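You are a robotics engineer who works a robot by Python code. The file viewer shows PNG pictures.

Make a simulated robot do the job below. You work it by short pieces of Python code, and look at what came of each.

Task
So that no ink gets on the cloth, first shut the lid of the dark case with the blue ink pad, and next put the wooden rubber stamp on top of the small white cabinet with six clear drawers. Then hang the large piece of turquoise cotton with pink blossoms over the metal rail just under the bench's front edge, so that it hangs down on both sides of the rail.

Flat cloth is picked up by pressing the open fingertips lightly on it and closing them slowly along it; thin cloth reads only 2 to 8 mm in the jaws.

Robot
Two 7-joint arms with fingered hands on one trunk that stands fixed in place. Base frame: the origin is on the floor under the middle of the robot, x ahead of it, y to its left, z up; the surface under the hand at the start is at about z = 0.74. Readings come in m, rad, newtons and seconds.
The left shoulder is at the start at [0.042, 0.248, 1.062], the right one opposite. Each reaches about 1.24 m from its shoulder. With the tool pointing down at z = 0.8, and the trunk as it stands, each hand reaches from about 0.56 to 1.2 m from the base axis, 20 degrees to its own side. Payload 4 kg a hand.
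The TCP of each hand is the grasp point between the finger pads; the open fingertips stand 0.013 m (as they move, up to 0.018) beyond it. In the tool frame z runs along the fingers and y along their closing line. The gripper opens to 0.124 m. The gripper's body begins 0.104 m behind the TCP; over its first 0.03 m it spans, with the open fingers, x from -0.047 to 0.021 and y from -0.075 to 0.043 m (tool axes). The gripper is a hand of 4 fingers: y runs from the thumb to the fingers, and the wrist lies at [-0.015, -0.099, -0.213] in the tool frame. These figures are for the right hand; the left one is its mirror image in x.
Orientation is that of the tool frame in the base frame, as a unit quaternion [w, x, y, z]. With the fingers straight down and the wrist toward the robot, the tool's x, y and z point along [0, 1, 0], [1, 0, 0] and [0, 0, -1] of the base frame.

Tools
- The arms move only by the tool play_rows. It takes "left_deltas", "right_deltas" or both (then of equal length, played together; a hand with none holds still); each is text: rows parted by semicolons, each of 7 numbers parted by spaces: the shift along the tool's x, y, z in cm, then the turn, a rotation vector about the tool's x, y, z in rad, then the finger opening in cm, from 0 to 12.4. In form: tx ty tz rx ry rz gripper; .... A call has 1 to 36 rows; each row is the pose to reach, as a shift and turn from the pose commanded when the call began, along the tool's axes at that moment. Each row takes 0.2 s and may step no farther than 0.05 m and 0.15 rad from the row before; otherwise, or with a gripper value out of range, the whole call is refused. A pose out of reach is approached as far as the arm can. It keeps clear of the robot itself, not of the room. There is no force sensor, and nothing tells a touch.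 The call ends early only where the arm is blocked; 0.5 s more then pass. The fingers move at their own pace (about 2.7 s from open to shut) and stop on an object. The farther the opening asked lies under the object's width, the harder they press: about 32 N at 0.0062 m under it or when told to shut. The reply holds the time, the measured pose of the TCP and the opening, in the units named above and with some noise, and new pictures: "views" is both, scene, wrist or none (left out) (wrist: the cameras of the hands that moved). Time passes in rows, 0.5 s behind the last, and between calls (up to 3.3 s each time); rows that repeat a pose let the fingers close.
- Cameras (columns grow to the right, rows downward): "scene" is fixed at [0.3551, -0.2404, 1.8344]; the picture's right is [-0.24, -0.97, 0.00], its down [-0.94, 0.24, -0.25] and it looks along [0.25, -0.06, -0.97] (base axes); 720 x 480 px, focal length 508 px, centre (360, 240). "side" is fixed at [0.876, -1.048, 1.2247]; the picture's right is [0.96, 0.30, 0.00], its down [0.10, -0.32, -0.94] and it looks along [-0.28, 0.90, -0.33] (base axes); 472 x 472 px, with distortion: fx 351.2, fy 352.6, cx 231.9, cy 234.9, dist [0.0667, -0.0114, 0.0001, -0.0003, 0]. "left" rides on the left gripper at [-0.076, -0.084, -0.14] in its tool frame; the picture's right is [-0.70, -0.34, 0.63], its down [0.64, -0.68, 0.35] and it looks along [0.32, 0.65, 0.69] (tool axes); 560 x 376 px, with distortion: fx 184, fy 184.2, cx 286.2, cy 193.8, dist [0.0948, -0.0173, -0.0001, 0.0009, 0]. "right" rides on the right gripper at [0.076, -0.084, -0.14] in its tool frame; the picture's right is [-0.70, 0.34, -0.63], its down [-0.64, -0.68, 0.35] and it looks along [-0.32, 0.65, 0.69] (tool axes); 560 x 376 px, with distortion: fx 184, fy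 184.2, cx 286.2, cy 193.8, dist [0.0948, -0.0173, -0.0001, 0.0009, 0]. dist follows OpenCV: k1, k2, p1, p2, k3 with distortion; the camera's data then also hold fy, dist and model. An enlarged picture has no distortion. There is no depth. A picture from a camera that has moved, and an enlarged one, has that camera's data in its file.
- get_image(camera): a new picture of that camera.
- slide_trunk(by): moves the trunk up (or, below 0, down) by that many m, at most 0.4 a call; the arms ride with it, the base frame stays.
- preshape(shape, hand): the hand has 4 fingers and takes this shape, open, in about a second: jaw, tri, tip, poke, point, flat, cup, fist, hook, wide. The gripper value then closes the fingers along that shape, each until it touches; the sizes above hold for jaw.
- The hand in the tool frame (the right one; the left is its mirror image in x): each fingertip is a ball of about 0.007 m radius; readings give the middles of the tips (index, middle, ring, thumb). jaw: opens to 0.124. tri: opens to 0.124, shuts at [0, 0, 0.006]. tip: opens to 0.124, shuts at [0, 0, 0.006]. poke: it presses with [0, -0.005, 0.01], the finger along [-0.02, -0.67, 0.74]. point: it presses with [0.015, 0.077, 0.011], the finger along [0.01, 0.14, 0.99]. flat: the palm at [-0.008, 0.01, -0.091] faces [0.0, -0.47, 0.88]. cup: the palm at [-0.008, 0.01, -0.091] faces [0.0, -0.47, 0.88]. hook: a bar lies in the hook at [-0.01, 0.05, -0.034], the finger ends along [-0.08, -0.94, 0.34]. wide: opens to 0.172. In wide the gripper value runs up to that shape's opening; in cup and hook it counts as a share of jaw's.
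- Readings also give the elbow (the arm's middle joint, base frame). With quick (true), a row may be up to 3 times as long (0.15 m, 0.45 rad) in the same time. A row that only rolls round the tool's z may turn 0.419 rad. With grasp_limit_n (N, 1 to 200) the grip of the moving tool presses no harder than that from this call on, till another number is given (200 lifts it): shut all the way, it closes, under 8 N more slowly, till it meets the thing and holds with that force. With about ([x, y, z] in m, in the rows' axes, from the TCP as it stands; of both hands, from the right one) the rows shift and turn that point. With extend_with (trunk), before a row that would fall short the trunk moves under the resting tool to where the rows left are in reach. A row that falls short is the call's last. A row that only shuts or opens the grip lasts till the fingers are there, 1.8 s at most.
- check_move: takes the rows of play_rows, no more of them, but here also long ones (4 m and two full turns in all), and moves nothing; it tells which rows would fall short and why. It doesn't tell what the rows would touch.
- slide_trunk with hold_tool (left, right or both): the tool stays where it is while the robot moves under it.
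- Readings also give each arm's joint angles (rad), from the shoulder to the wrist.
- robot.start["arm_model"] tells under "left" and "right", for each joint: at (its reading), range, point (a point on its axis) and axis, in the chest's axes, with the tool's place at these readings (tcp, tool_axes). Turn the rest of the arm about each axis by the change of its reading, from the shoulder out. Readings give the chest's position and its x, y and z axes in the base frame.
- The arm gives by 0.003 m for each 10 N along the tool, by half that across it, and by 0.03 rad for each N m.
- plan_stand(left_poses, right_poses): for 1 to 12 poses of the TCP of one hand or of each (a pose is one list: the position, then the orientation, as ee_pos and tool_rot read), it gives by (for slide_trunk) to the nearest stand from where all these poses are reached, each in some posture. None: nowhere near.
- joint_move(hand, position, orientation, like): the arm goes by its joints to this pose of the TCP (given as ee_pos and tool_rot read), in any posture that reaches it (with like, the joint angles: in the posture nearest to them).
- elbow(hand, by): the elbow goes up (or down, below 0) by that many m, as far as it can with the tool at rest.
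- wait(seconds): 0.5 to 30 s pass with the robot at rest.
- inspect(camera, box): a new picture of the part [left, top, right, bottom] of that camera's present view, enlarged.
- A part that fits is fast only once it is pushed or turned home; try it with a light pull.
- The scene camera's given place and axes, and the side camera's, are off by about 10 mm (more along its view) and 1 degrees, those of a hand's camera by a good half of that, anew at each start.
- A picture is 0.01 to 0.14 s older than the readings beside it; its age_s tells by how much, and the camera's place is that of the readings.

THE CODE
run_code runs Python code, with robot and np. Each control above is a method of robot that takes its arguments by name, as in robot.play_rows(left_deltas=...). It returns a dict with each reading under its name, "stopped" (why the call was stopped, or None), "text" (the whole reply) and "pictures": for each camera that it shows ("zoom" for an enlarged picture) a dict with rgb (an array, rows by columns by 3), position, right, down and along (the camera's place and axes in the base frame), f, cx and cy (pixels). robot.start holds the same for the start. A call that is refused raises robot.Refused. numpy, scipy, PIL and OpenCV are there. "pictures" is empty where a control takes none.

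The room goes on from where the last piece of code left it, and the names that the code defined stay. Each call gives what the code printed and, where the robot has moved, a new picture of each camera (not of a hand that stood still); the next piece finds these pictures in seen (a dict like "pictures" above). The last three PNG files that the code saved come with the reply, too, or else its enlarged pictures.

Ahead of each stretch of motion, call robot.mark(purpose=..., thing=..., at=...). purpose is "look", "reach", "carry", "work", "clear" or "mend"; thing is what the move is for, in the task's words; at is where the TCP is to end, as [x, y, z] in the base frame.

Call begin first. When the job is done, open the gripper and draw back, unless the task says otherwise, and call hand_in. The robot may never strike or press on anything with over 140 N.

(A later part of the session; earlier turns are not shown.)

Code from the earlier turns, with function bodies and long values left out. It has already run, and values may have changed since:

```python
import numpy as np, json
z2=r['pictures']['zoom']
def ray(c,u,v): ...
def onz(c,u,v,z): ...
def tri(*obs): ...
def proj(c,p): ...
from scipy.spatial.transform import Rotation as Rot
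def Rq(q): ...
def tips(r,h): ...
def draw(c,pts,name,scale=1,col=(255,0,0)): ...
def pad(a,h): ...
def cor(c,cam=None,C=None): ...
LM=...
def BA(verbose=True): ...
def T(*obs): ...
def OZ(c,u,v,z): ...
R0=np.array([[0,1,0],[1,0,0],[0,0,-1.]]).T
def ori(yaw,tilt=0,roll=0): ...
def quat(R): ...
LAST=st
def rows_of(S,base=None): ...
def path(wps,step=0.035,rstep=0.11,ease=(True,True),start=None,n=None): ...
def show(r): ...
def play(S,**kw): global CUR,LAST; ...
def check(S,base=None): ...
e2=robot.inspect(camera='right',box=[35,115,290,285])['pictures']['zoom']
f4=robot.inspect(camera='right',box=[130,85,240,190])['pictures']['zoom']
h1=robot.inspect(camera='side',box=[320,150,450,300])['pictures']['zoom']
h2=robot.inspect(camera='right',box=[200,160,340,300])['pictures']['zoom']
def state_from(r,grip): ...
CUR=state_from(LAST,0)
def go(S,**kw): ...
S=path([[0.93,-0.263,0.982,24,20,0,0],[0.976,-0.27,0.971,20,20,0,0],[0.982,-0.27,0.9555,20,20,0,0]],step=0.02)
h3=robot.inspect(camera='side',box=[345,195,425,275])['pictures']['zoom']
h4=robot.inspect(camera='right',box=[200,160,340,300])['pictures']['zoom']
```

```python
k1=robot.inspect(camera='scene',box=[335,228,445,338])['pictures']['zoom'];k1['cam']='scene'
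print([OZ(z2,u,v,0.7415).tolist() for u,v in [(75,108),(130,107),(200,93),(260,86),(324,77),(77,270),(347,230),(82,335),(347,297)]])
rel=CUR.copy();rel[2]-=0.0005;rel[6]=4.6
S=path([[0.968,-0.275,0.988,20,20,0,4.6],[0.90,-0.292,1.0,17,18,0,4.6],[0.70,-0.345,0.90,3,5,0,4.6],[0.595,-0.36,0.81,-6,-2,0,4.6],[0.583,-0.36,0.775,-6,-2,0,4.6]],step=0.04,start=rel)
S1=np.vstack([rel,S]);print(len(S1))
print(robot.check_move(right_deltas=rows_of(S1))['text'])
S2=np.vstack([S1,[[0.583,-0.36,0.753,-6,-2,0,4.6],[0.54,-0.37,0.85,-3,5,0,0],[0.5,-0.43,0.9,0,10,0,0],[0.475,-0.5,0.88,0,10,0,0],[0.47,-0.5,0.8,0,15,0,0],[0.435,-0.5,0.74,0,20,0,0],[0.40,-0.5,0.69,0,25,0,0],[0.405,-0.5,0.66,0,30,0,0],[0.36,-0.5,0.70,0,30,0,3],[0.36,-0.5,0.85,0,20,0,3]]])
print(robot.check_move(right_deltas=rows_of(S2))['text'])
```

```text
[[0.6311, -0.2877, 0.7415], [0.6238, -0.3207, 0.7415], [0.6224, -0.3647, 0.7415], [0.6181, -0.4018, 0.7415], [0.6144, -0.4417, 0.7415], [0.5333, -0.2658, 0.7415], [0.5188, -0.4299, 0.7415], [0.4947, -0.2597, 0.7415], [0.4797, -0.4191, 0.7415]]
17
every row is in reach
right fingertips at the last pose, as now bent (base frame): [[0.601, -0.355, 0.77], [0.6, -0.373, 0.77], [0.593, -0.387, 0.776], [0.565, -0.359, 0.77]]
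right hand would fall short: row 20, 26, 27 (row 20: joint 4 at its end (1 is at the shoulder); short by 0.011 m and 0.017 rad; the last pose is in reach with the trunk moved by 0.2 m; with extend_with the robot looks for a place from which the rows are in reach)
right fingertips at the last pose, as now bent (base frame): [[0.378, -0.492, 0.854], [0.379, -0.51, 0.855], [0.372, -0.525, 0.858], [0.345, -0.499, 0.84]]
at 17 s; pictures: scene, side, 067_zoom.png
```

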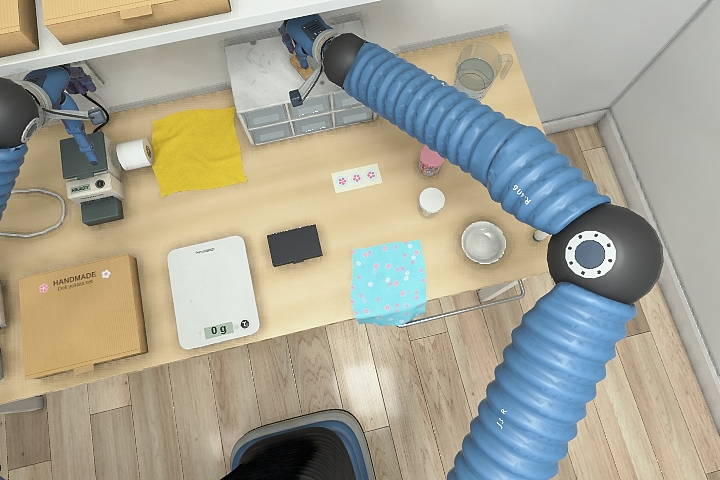

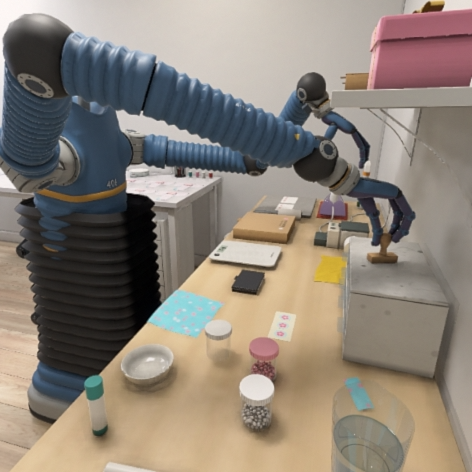

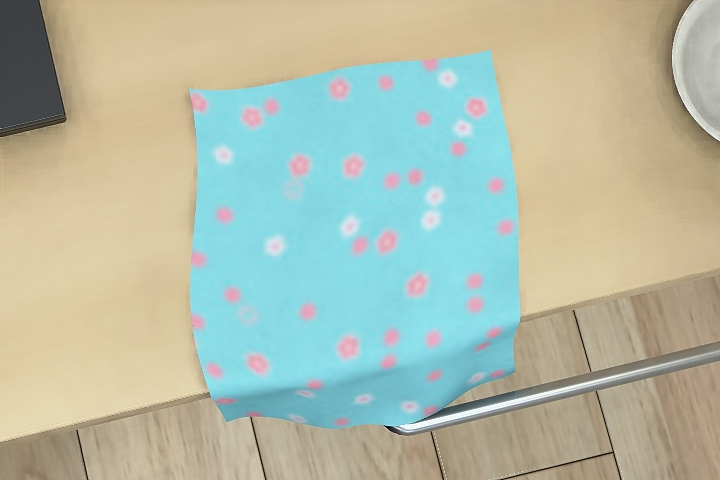

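```python
robot.mark(purpose='clear',thing='wooden rubber stamp',at=[0.90,-0.292,1.0])
k=6
print(S1[:k,:3].round(3))
r=go(S1[:k])
if r is not None and r['stopped'] is None:
    robot.mark(purpose='reach',thing='large piece of turquoise cotton with pink blossoms',at=[0.583,-0.36,0.775])
    r=go(S1[k:])
print(r['right_fingertips'])
m1=robot.inspect(camera='side',box=[140,260,240,350])['pictures']['zoom'];m1['cam']='side'
m2=robot.inspect(camera='right',box=[130,130,400,376])['pictures']['zoom'];m2['cam']='right'
m3=robot.inspect(camera='side',box=[345,195,425,275])['pictures']['zoom'];m3['cam']='side'
```

```text
[[ 0.982 -0.27   0.955]
 [ 0.979 -0.271  0.968]
 [ 0.964 -0.276  0.99 ]
 [ 0.927 -0.285  0.998]
 [ 0.89  -0.294  1.   ]
 [ 0.854 -0.304  0.992]]
t 20.2 stopped None pos [0.8538, -0.3052, 0.9944] rot [0.085, 0.608, 0.782, 0.107] w 0.0472
 tips [[0.8811, -0.29, 0.9974], [0.8858, -0.3062, 0.9976], [0.8889, -0.3221, 1.0025], [0.8266, -0.312, 0.9795]] elbow [0.3202, -0.6224, 1.2911] q [-0.649, 2.286, 0.752, 1.799, 1.29, -0.539, 0.908] chest [0.008, -0.0006, 1.065] left [0.8699, 0.1045, 1.0511]
 err 0.0023 0.004
t 22.6 stopped None pos [0.5838, -0.3617, 0.7744] rot [-0.012, 0.744, 0.668, -0.016] w 0.0472
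 tips [[0.6142, -0.357, 0.7679], [0.6129, -0.3738, 0.768], [0.6118, -0.3899, 0.7731], [0.5527, -0.3583, 0.7688]] elbow [0.2302, -0.7169, 1.1996] q [-0.646, 1.991, 0.518, 2.33, 0.881, -0.979, 1.475] chest [0.0083, -0.0028, 1.0647] left [0.8696, 0.1046, 1.0509]
 err 0.002 0.009
[[0.008, 0.0299, 0.0053], [-0.0089, 0.0305, 0.0053], [-0.025, 0.0309, 0.0003], [0.0001, -0.031, 0.0068]]
at 23 s; pictures: scene, right, side, 075_zoom.png, 076_zoom.png, 077_zoom.png
```

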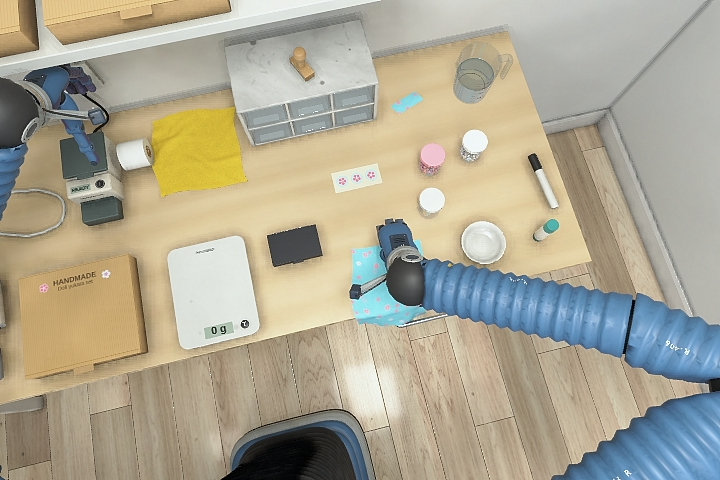

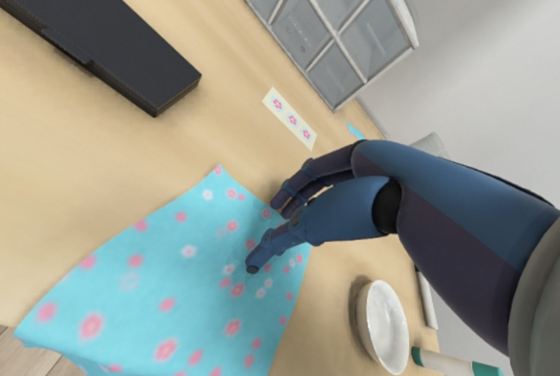

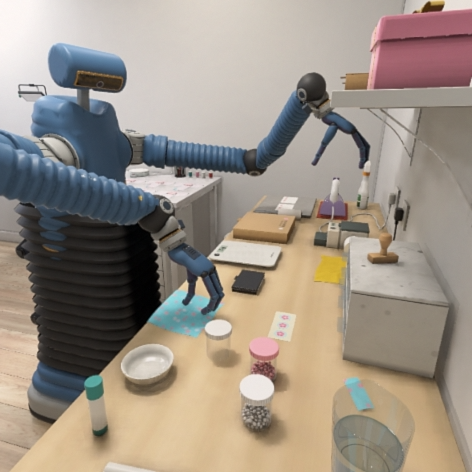

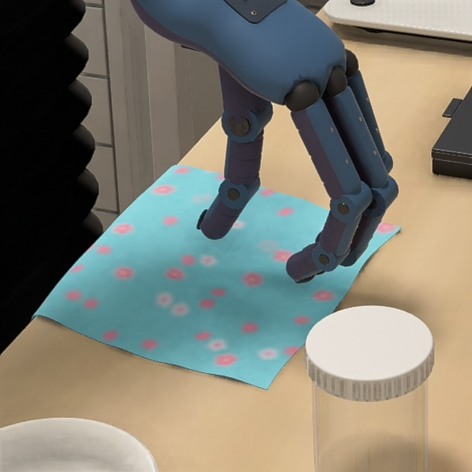

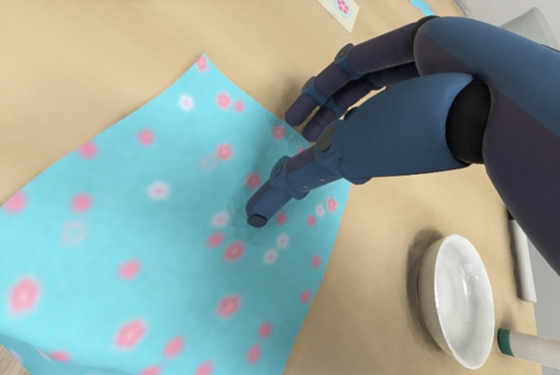

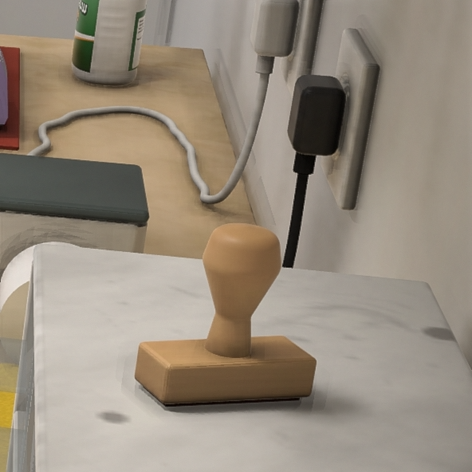

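```python
for o in ([(k1,275,246),(m2,158,191)],[(k1,223,155),(m2,186,102)],[(k1,349,226),(m2,220,219),(m1,208,260)],[(k1,430,219),(m2,270,256),(m1,165,300)],[(k1,435,196),(m2,282,241),(m1,180,310)],[(k1,339,89),(m2,279,132)],[(k1,417,286),(m2,229,305),(m1,124,273)],[(k1,189,87),(m2,204,52),(m1,401,229)]):
    print(T(*o))
for yy,tl in ((-0.52,0),(-0.53,5),(-0.53,10),(-0.55,10)):
    S2=np.array([[0.58,-0.36,0.753,-6,-2,0,4.6],[0.555,-0.375,0.84,-3,-2,0,0],[0.52,-0.44,0.9,0,0,0,0],[0.47,yy,0.88,0,0,0,0],[0.47,yy,0.8,0,0,0,0],[0.435,yy,0.74,0,tl,0,0],[0.395,yy,0.70,0,tl,0,0],[0.40,yy,0.66,0,tl,0,0],[0.385,yy,0.68,0,tl,0,3],[0.39,yy-0.03,0.85,0,0,0,3]])
    print(yy,tl,robot.check_move(right_deltas=rows_of(S2))['text'].split('\n')[0])
```

```text
(array([ 0.5446, -0.3112,  0.733 ]), [0.0005, 0.0005])
(array([ 0.5928, -0.2957,  0.7461]), [0.0005, 0.0005])
(array([ 0.5436, -0.3487,  0.7422]), [0.0003, 0.0012, 0.0011])
(array([ 0.5377, -0.3891,  0.7416]), [0.0001, 0.0009, 0.0009])
(array([ 0.5486, -0.3944,  0.7411]), [0.0003, 0.0011, 0.0009])
(array([ 0.6135, -0.3609,  0.7428]), [0.0008, 0.0008])
(array([ 0.507 , -0.3741,  0.7427]), [0.0005, 0.0014, 0.001])
(array([ 0.6316, -0.2875,  0.7417]), [0.0005, 0.0012, 0.0012])
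-0.52 0 every row is in reach
-0.53 5 every row is in reach
-0.53 10 every row is in reach
-0.55 10 every row is in reach
at 23 s; pictures: scene, side
```

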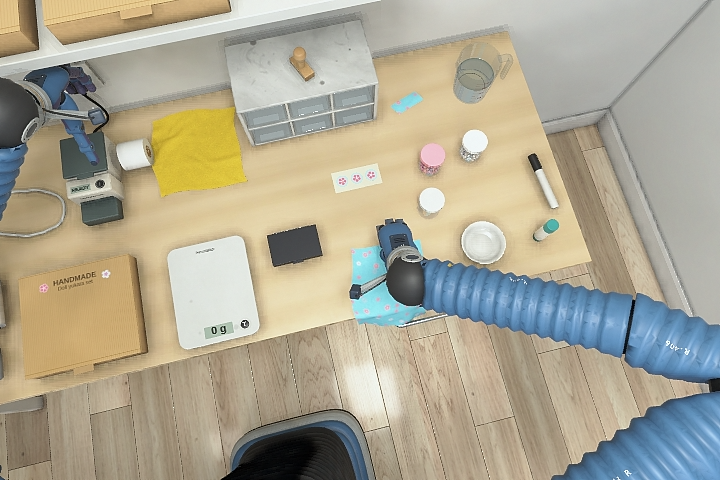

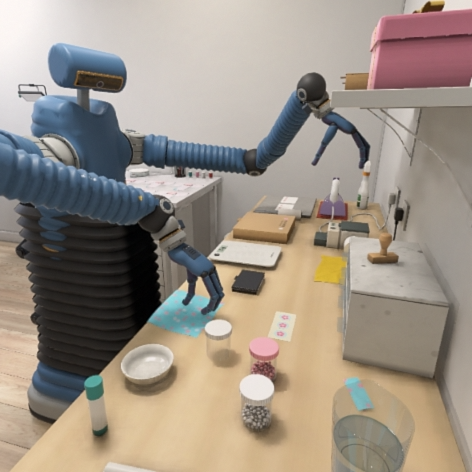

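```python
robot.mark(purpose='reach',thing='large piece of turquoise cotton with pink blossoms',at=[0.58,-0.359,0.753])
S=path([[0.580,-0.359,0.7530,-6,-1.3,0,4.6]],step=0.008,ease=(False,True));print(S[:,2])
r=go(S);print(r['right_fingertips'])
n1=robot.inspect(camera='side',box=[160,280,230,340])['pictures']['zoom'];n1['cam']='side'
n2=robot.inspect(camera='right',box=[210,160,350,300])['pictures']['zoom'];n2['cam']='right'
```

```text
[0.76871429 0.76242857 0.7574     0.75425714 0.753     ]
t 23.8 stopped None pos [0.5793, -0.3591, 0.7545] rot [-0.007, 0.743, 0.669, -0.013] w 0.0472
 tips [[0.6097, -0.3543, 0.7483], [0.6085, -0.3712, 0.7484], [0.6074, -0.3872, 0.7536], [0.5483, -0.3558, 0.7486]] elbow [0.2356, -0.7122, 1.1893] q [-0.689, 1.995, 0.515, 2.334, 0.815, -0.97, 1.518] chest [0.0083, -0.0028, 1.0647] left [0.8696, 0.1047, 1.051]
 err 0.0017 0.011
[[0.008, 0.0299, 0.0053], [-0.0089, 0.0305, 0.0053], [-0.025, 0.0309, 0.0003], [0.0001, -0.031, 0.0068]]
at 24 s; pictures: scene, right, side, 086_zoom.png, 087_zoom.png
```

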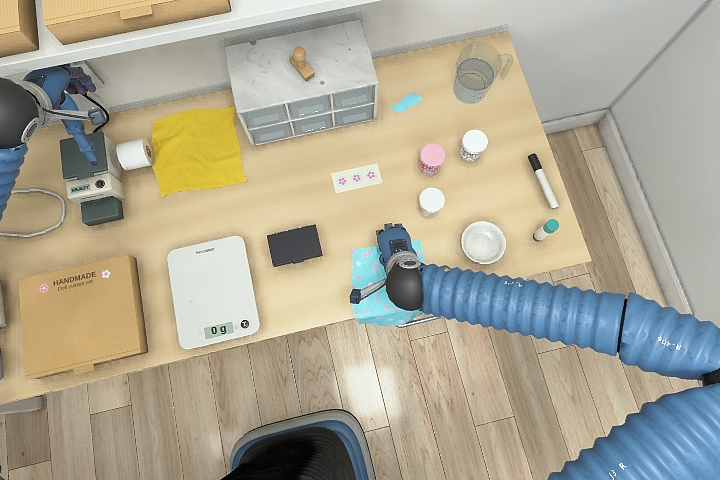

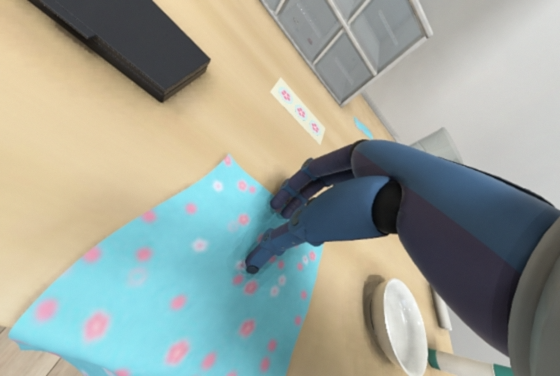

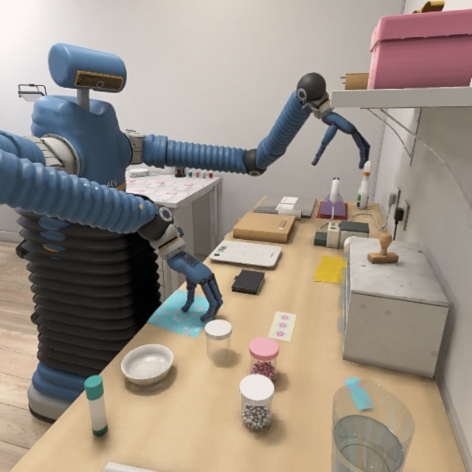

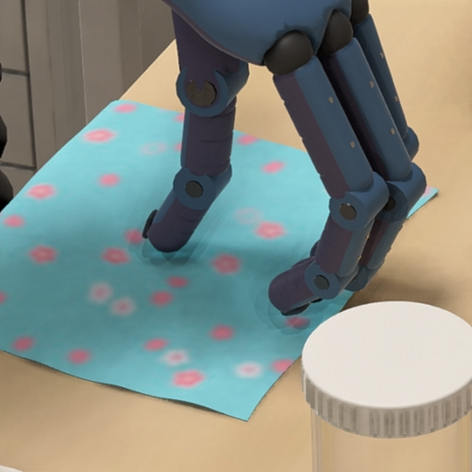

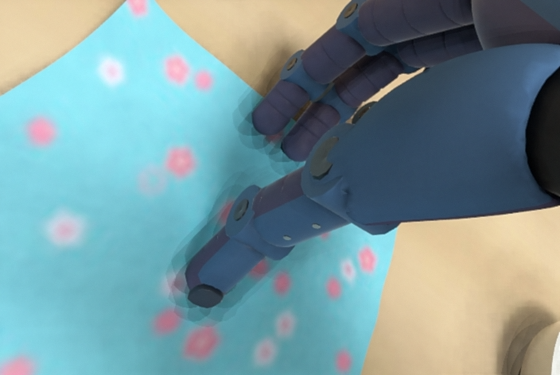

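```python
robot.mark(purpose='reach',thing='large piece of turquoise cotton with pink blossoms',at=[0.58,-0.359,0.751])
b=CUR.copy();b[2]=0.751
S=[b.copy()]
for g in (4.2,3.7,3.2,2.7,2.2,1.7,1.2,0.7,0.0):
    c=b.copy();c[6]=g;S.append(c)
r=go(np.array(S),grasp_limit_n=25);print(r['right_fingertips'])
n1=robot.inspect(camera='side',box=[160,280,230,340])['pictures']['zoom'];n1['cam']='side'
n2=robot.inspect(camera='right',box=[210,160,350,300])['pictures']['zoom'];n2['cam']='right'
```

```text
t 26.9 stopped None pos [0.5805, -0.3594, 0.7549] rot [-0.009, 0.743, 0.669, -0.014] w 0.0001
 tips [[0.5842, -0.3521, 0.7489], [0.5818, -0.3686, 0.7499], [0.5819, -0.3848, 0.755], [0.5673, -0.3588, 0.7479]] elbow [0.2338, -0.7145, 1.1905] q [-0.693, 1.997, 0.515, 2.332, 0.815, -0.969, 1.518] chest [0.0078, -0.0025, 1.0647] left [0.8694, 0.1047, 1.0511]
 err 0.004 0.013
[[0.0077, 0.0031, 0.0058], [-0.009, 0.0024, 0.005], [-0.0251, 0.004, 0.0], [-0.0007, -0.013, 0.0074]]
at 27 s; pictures: scene, right, side, 091_zoom.png, 092_zoom.png
```

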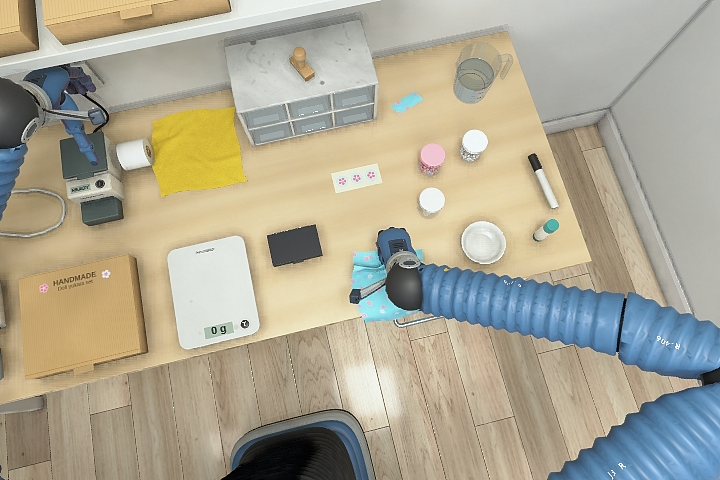

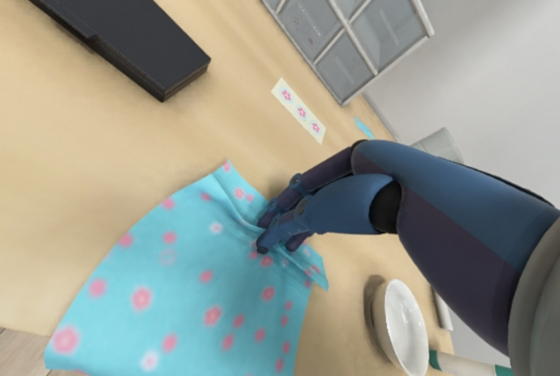

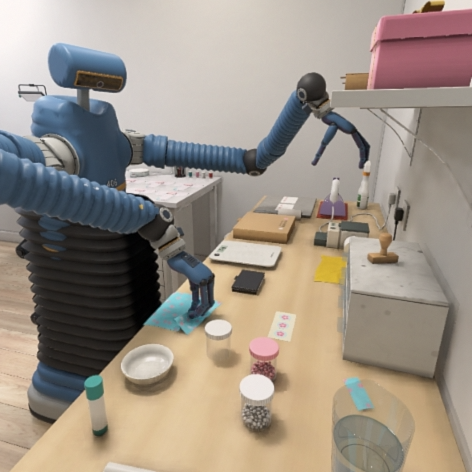

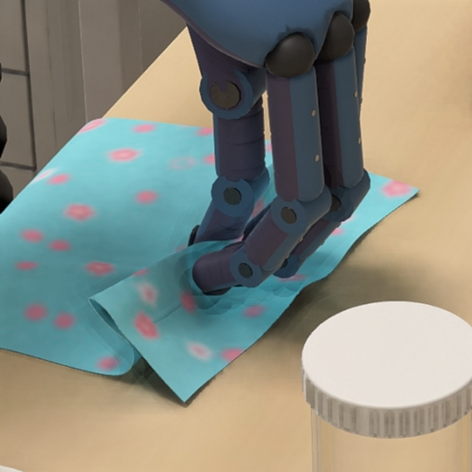

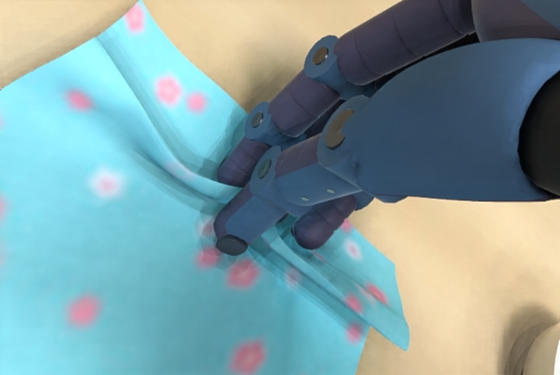

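```python
robot.mark(purpose='carry',thing='large piece of turquoise cotton with pink blossoms',at=[0.525,-0.43,0.885])
S=path([[0.572,-0.362,0.80,-5,-1,0,0],[0.548,-0.39,0.858,-3,0,0,0],[0.525,-0.43,0.885,-1,0,0,0]],step=0.02);print(len(S))
r=go(S);print(r['right_fingertips'])
o1=robot.inspect(camera='side',box=[110,230,240,360])['pictures']['zoom'];o1['cam']='side'
o2=robot.inspect(camera='right',box=[130,160,360,376])['pictures']['zoom'];o2['cam']='right'
```

```text
12
t 30.0 stopped None pos [0.5257, -0.4295, 0.8861] rot [-0.002, 0.716, 0.698, -0.004] w 0.0
 tips [[0.5267, -0.4207, 0.8807], [0.5268, -0.4384, 0.88], [0.5256, -0.4552, 0.8865], [0.5155, -0.4301, 0.8797]] elbow [0.0724, -0.7675, 1.0576] q [-0.216, 1.553, 0.494, 2.409, 1.152, -1.255, 0.915] chest [0.0085, -0.0028, 1.0654] left [0.8695, 0.1047, 1.051]
 err 0.0014 0.012
[[0.0088, 0.0008, 0.0054], [-0.0089, 0.0014, 0.0061], [-0.0257, 0.0006, -0.0003], [-0.0008, -0.0101, 0.0065]]
at 31 s; pictures: scene, right, side, 096_zoom.png, 097_zoom.png
```

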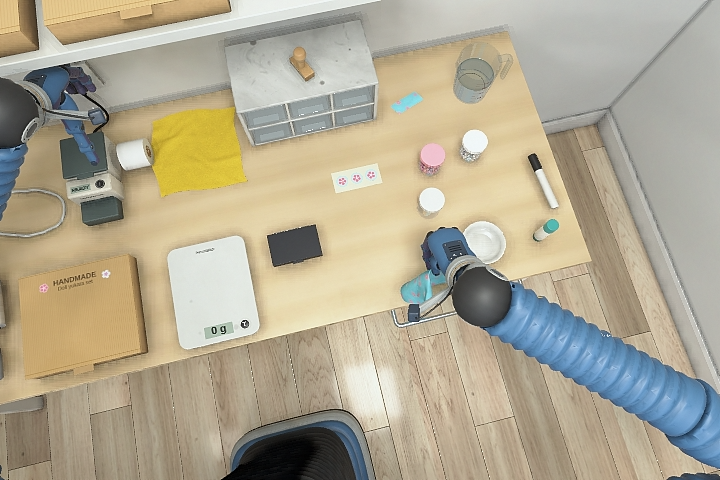

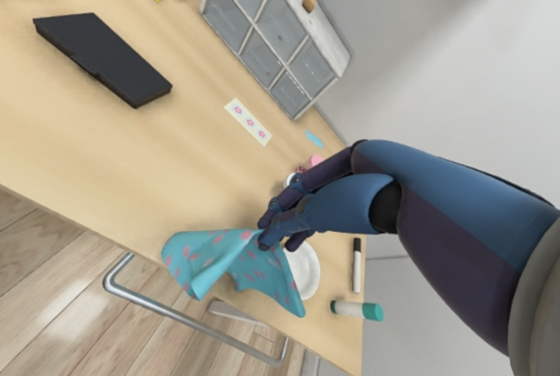

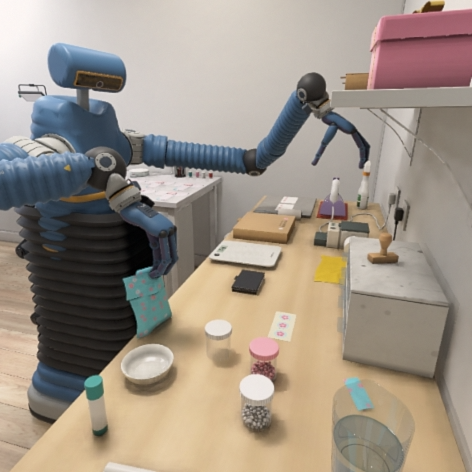

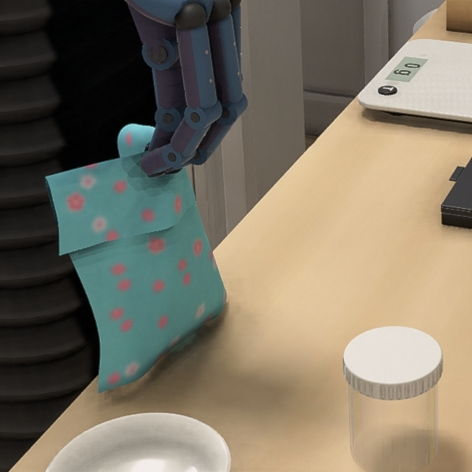

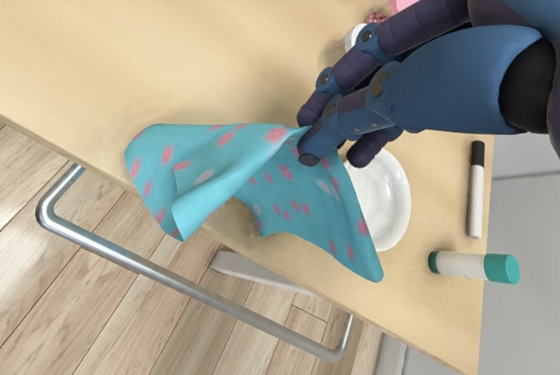

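```python
o3=robot.inspect(camera='scene',box=[380,240,500,340])['pictures']['zoom'];o3['cam']='scene'
o4=robot.inspect(camera='side',box=[110,255,200,345])['pictures']['zoom'];o4['cam']='side'
o5=robot.inspect(camera='right',box=[150,205,320,330])['pictures']['zoom'];o5['cam']='right'
draw(cor(o3),[],'o3.png',scale=1.5);draw(cor(o4),[],'o4.png',scale=2);draw(cor(o5),[],'o5.png',scale=2);
```

```text
at 31 s; pictures: o3.png, o4.png, o5.png
```

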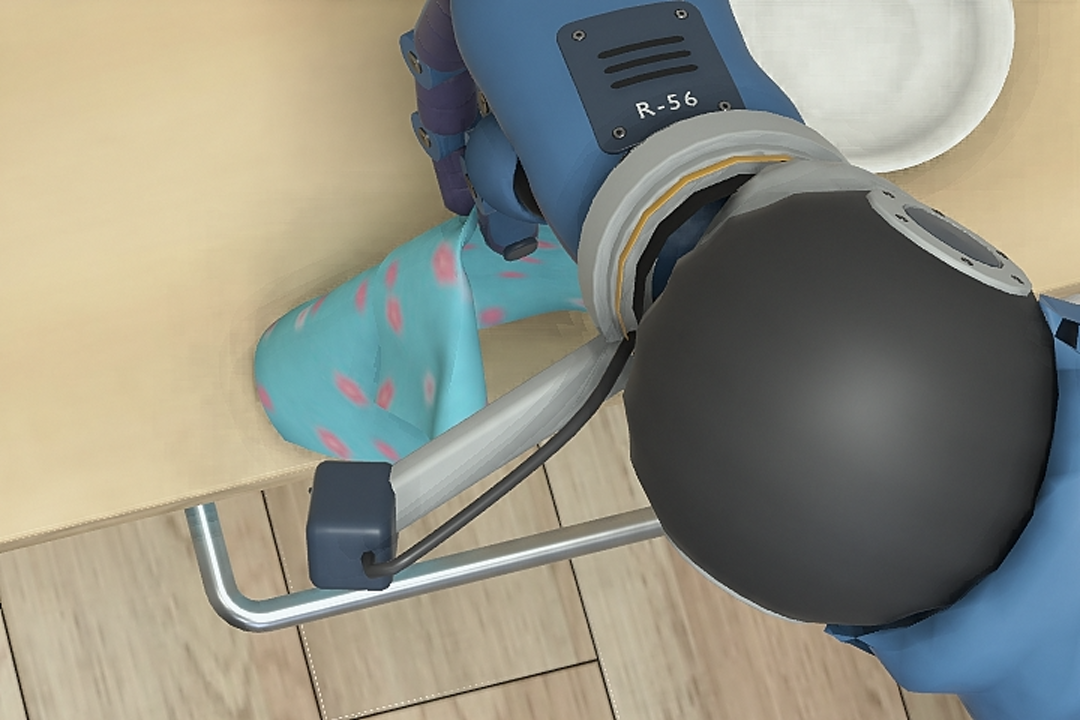

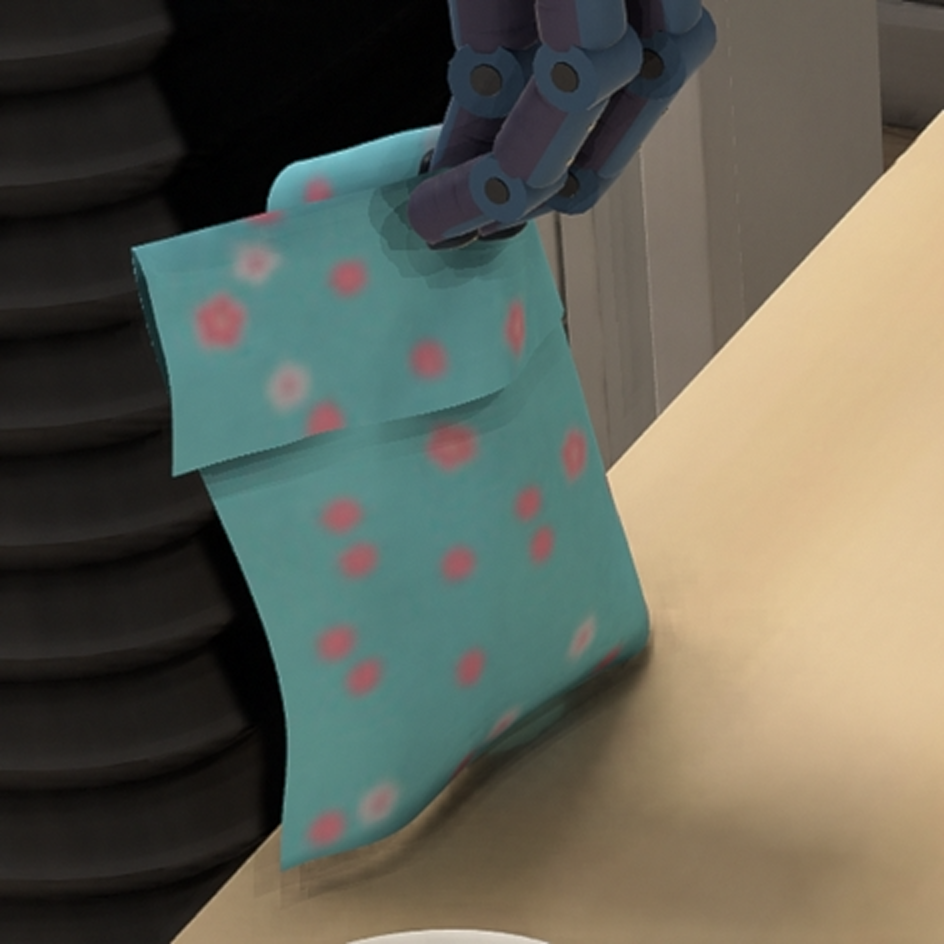

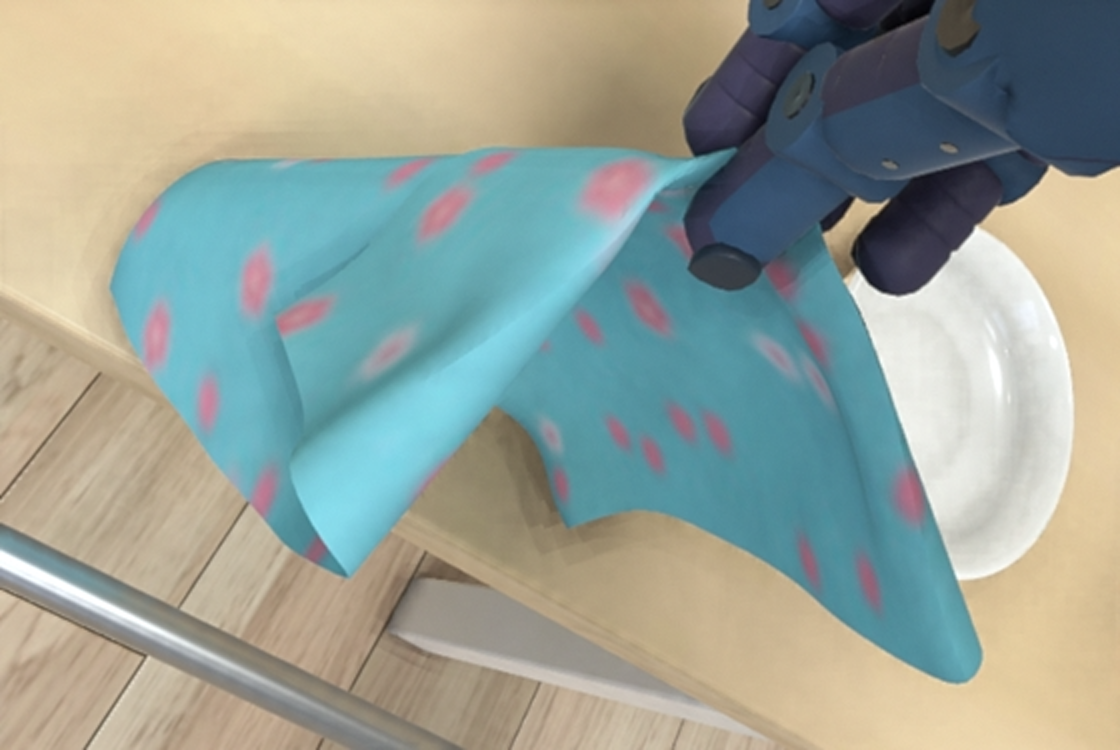

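```python
print('bottom right corner',T((o4,282/2,868/2),(o5,569/2,526/2)))
print('fold right end',T((o4,133/2,247/2),(o5,968/2,676/2)))
print('fold left end',T((o4,280/2,175/2),(o5,305/2,490/2)))
print('white flower low right',T((o4,378/2,801/2),(o5,551/2,435/2)))
print('pink',T((o4,337/2,643/2),(o5,653/2,454/2)),T((o4,364/2,677/2),(o5,618/2,433/2)))
print('bottom left corner',T((o3,285/1.5,440/1.5),(o5,111/2,287/2)))
print('flap left corner',T((o3,378/1.5,350/1.5),(o5,278/2,318/2)))
print('left pink',T((o3,333/1.5,443/1.5),(o5,207/2,400/2)),T((o3,348/1.5,388/1.5),(o5,257/2,282/2)),T((o3,444/1.5,263/1.5),(o5,617/2,190/2)))
print('hem',[OZ(o3,u/1.5,v/1.5,0.743).tolist() for u,v in [(285,440),(255,365),(280,315),(480,328),(580,312)]])
print('rail bend',T((o3,238/1.5,612/1.5),(o2,43,214)),'right bend',OZ(o2,338,356,0.68))
print('rail line',[OZ(o2,u,v,z).tolist() for z in(0.675,0.68,0.685) for u,v in [(120,257),(300,343)]])
print('edge',[OZ(o2,u,v,0.7395).tolist() for u,v in [(5,112),(420,340)]])
Rr=Rq(LAST['right_tool_rot'])
```

```text
bottom right corner (array([ 0.494 , -0.487 ,  0.7464]), [0.0008, 0.0008])
fold right end (array([ 0.4771, -0.4876,  0.8884]), [0.0011, 0.0011])
fold left end (array([ 0.4589, -0.4021,  0.8622]), [0.0045, 0.0045])
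white flower low right (array([ 0.507 , -0.4693,  0.7537]), [0.0007, 0.0007])
pink (array([ 0.5045, -0.4747,  0.7953]), [0.0006, 0.0006]) (array([ 0.5071, -0.4702,  0.7848]), [0.0006, 0.0006])
bottom left corner (array([ 0.4897, -0.3727,  0.7475]), [0.0003, 0.0003])
flap left corner (array([ 0.5272, -0.4257,  0.6149]), [0.0011, 0.0011])
left pink (array([ 0.4449, -0.3492,  1.0571]), [0.0066, 0.0066]) (array([ 0.4939, -0.3884,  0.7957]), [0.0004, 0.0004]) (array([ 0.509 , -0.4093,  0.8808]), [0.0001, 0.0001])
hem [[0.4899, -0.3731, 0.743], [0.5138, -0.3701, 0.743], [0.5268, -0.3813, 0.743], [0.5088, -0.4388, 0.743], [0.5065, -0.4695, 0.743]]
rail bend (array([ 0.448 , -0.3523,  0.6854]), [0.0003, 0.0003]) right bend [ 0.4481 -0.65    0.68  ]
rail line [[0.4446, -0.4158, 0.675], [0.4445, -0.6044, 0.675], [0.4446, -0.415, 0.68], [0.4445, -0.6009, 0.68], [0.4446, -0.4141, 0.685], [0.4445, -0.5974, 0.685]]
edge [[0.4831, -0.2977, 0.7395], [0.4867, -0.6956, 0.7395]]
at 31 s; pictures: none, as the robot has not moved
```

```python
robot.mark(purpose='carry',thing='large piece of turquoise cotton with pink blossoms',at=[0.486,-0.52,0.865])
S=path([[0.500,-0.48,0.888,0,0,0,0],[0.486,-0.515,0.882,0,0,0,0],[0.486,-0.52,0.865,0,0,0,0]],step=0.016);print(len(S))
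r=go(S);print(r['right_fingertips'])
def look():
    a=robot.inspect(camera='scene',box=[405,255,535,350])['pictures']['zoom'];a['cam']='scene'
    b=robot.inspect(camera='side',box=[50,270,190,410])['pictures']['zoom'];b['cam']='side'
    c=robot.inspect(camera='right',box=[130,190,350,350])['pictures']['zoom'];c['cam']='right'
    draw(cor(a),[],'la.png',scale=1);draw(cor(b),[],'lb.png',scale=2);draw(cor(c),[],'lc.png',scale=2)
    return a,b,c
p1,p2,p3=look()
```

```text
10
t 33.6 stopped None pos [0.4867, -0.521, 0.8678] rot [0.001, 0.71, 0.705, -0.002] w 0.0
 tips [[0.4876, -0.5122, 0.8624], [0.488, -0.5299, 0.8617], [0.4871, -0.5467, 0.8682], [0.4766, -0.5218, 0.8613]] elbow [-0.0052, -0.7382, 0.8877] q [-0.272, 1.182, 0.71, 2.374, 1.15, -1.442, 0.525] chest [0.0081, -0.0029, 1.0651] left [0.8695, 0.1047, 1.051]
 err 0.0031 0.008
[[0.0088, 0.0008, 0.0054], [-0.0089, 0.0014, 0.0061], [-0.0257, 0.0006, -0.0003], [-0.0008, -0.0101, 0.0065]]
at 35 s; pictures: scene, right, side, la.png, lb.png, lc.png
```

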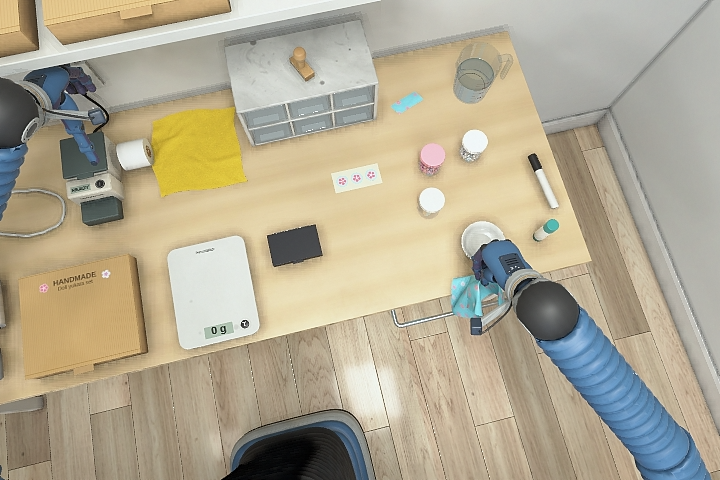

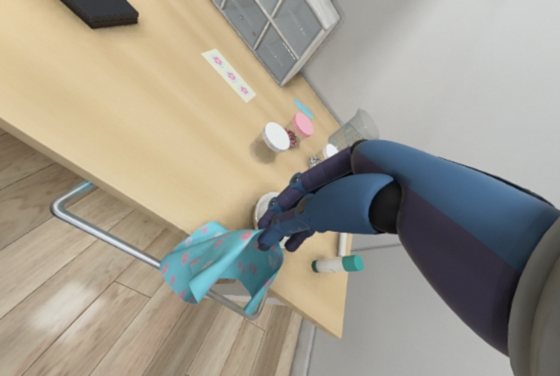

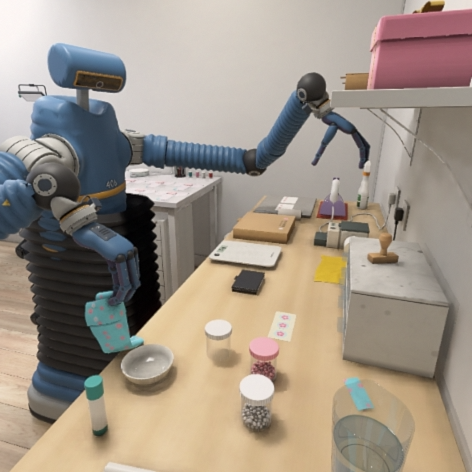

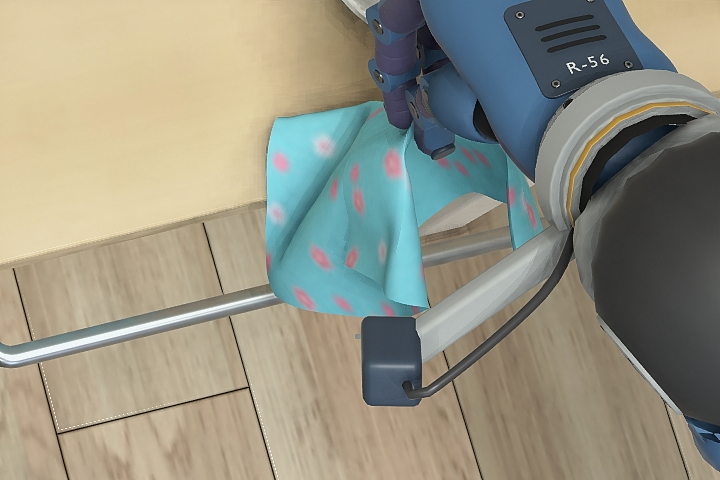

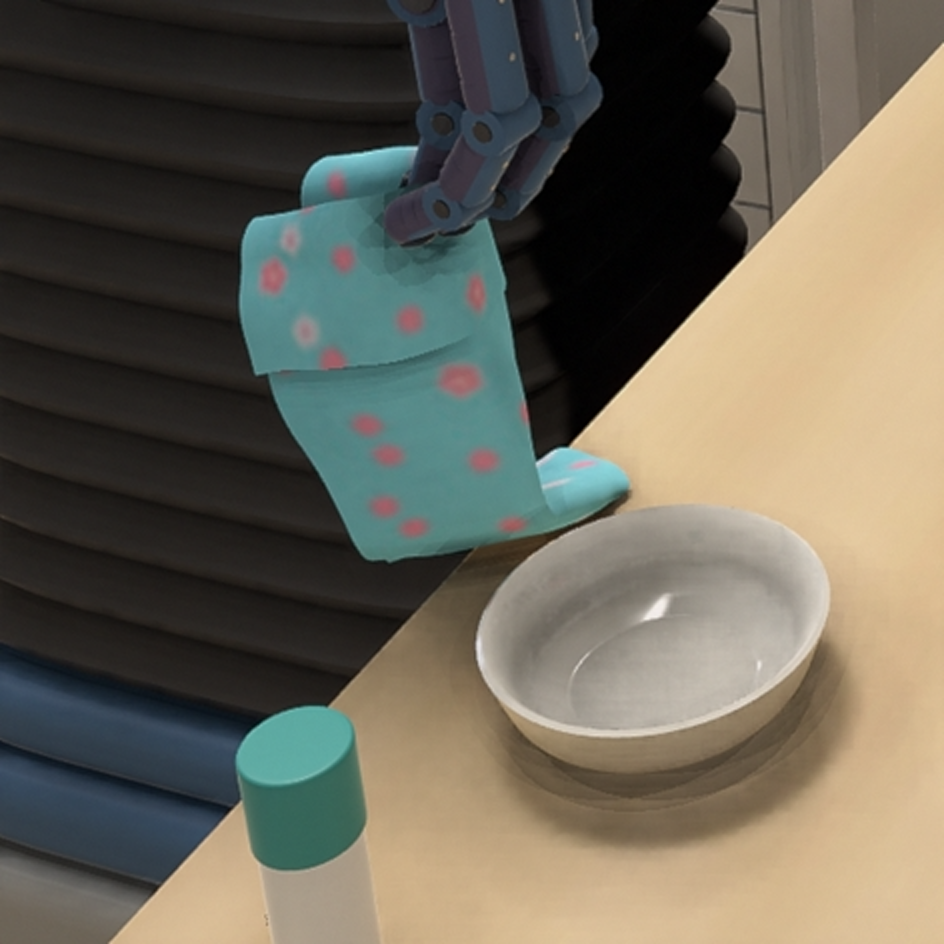

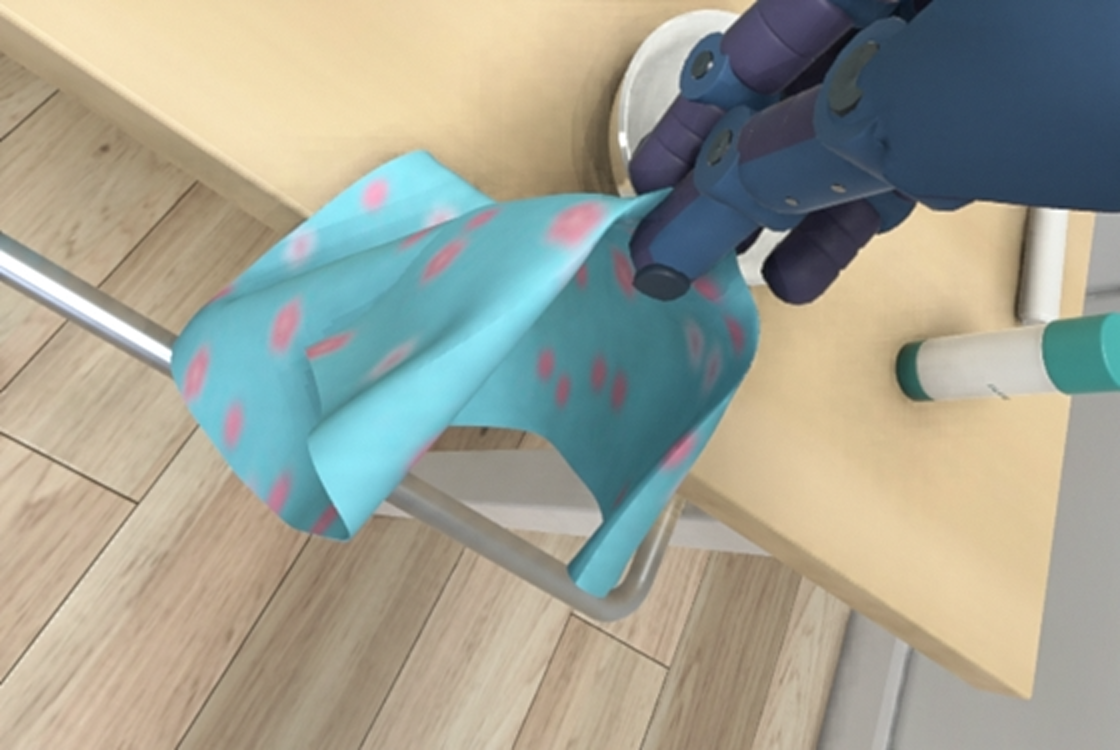

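```python
robot.mark(purpose='carry',thing='large piece of turquoise cotton with pink blossoms',at=[0.452,-0.525,0.892])
S=path([[0.452,-0.525,0.892,0,0,0,0]],step=0.014);print(len(S))
r=go(S);print(r['right_fingertips'])
p1,p2,p3=look()
```

```text
6
t 36.4 stopped None pos [0.4526, -0.525, 0.8946] rot [0.001, 0.71, 0.705, -0.002] w 0.0
 tips [[0.4535, -0.5162, 0.8892], [0.4539, -0.5339, 0.8885], [0.453, -0.5507, 0.895], [0.4425, -0.5258, 0.8881]] elbow [-0.0189, -0.7278, 0.8704] q [-0.272, 1.124, 0.829, 2.419, 1.211, -1.546, 0.489] chest [0.008, -0.0028, 1.0651] left [0.8695, 0.1046, 1.051]
 err 0.0027 0.008
[[0.0088, 0.0008, 0.0054], [-0.0089, 0.0014, 0.0061], [-0.0257, 0.0006, -0.0003], [-0.0008, -0.0101, 0.0065]]
at 38 s; pictures: scene, right, side, la.png, lb.png, lc.png
```

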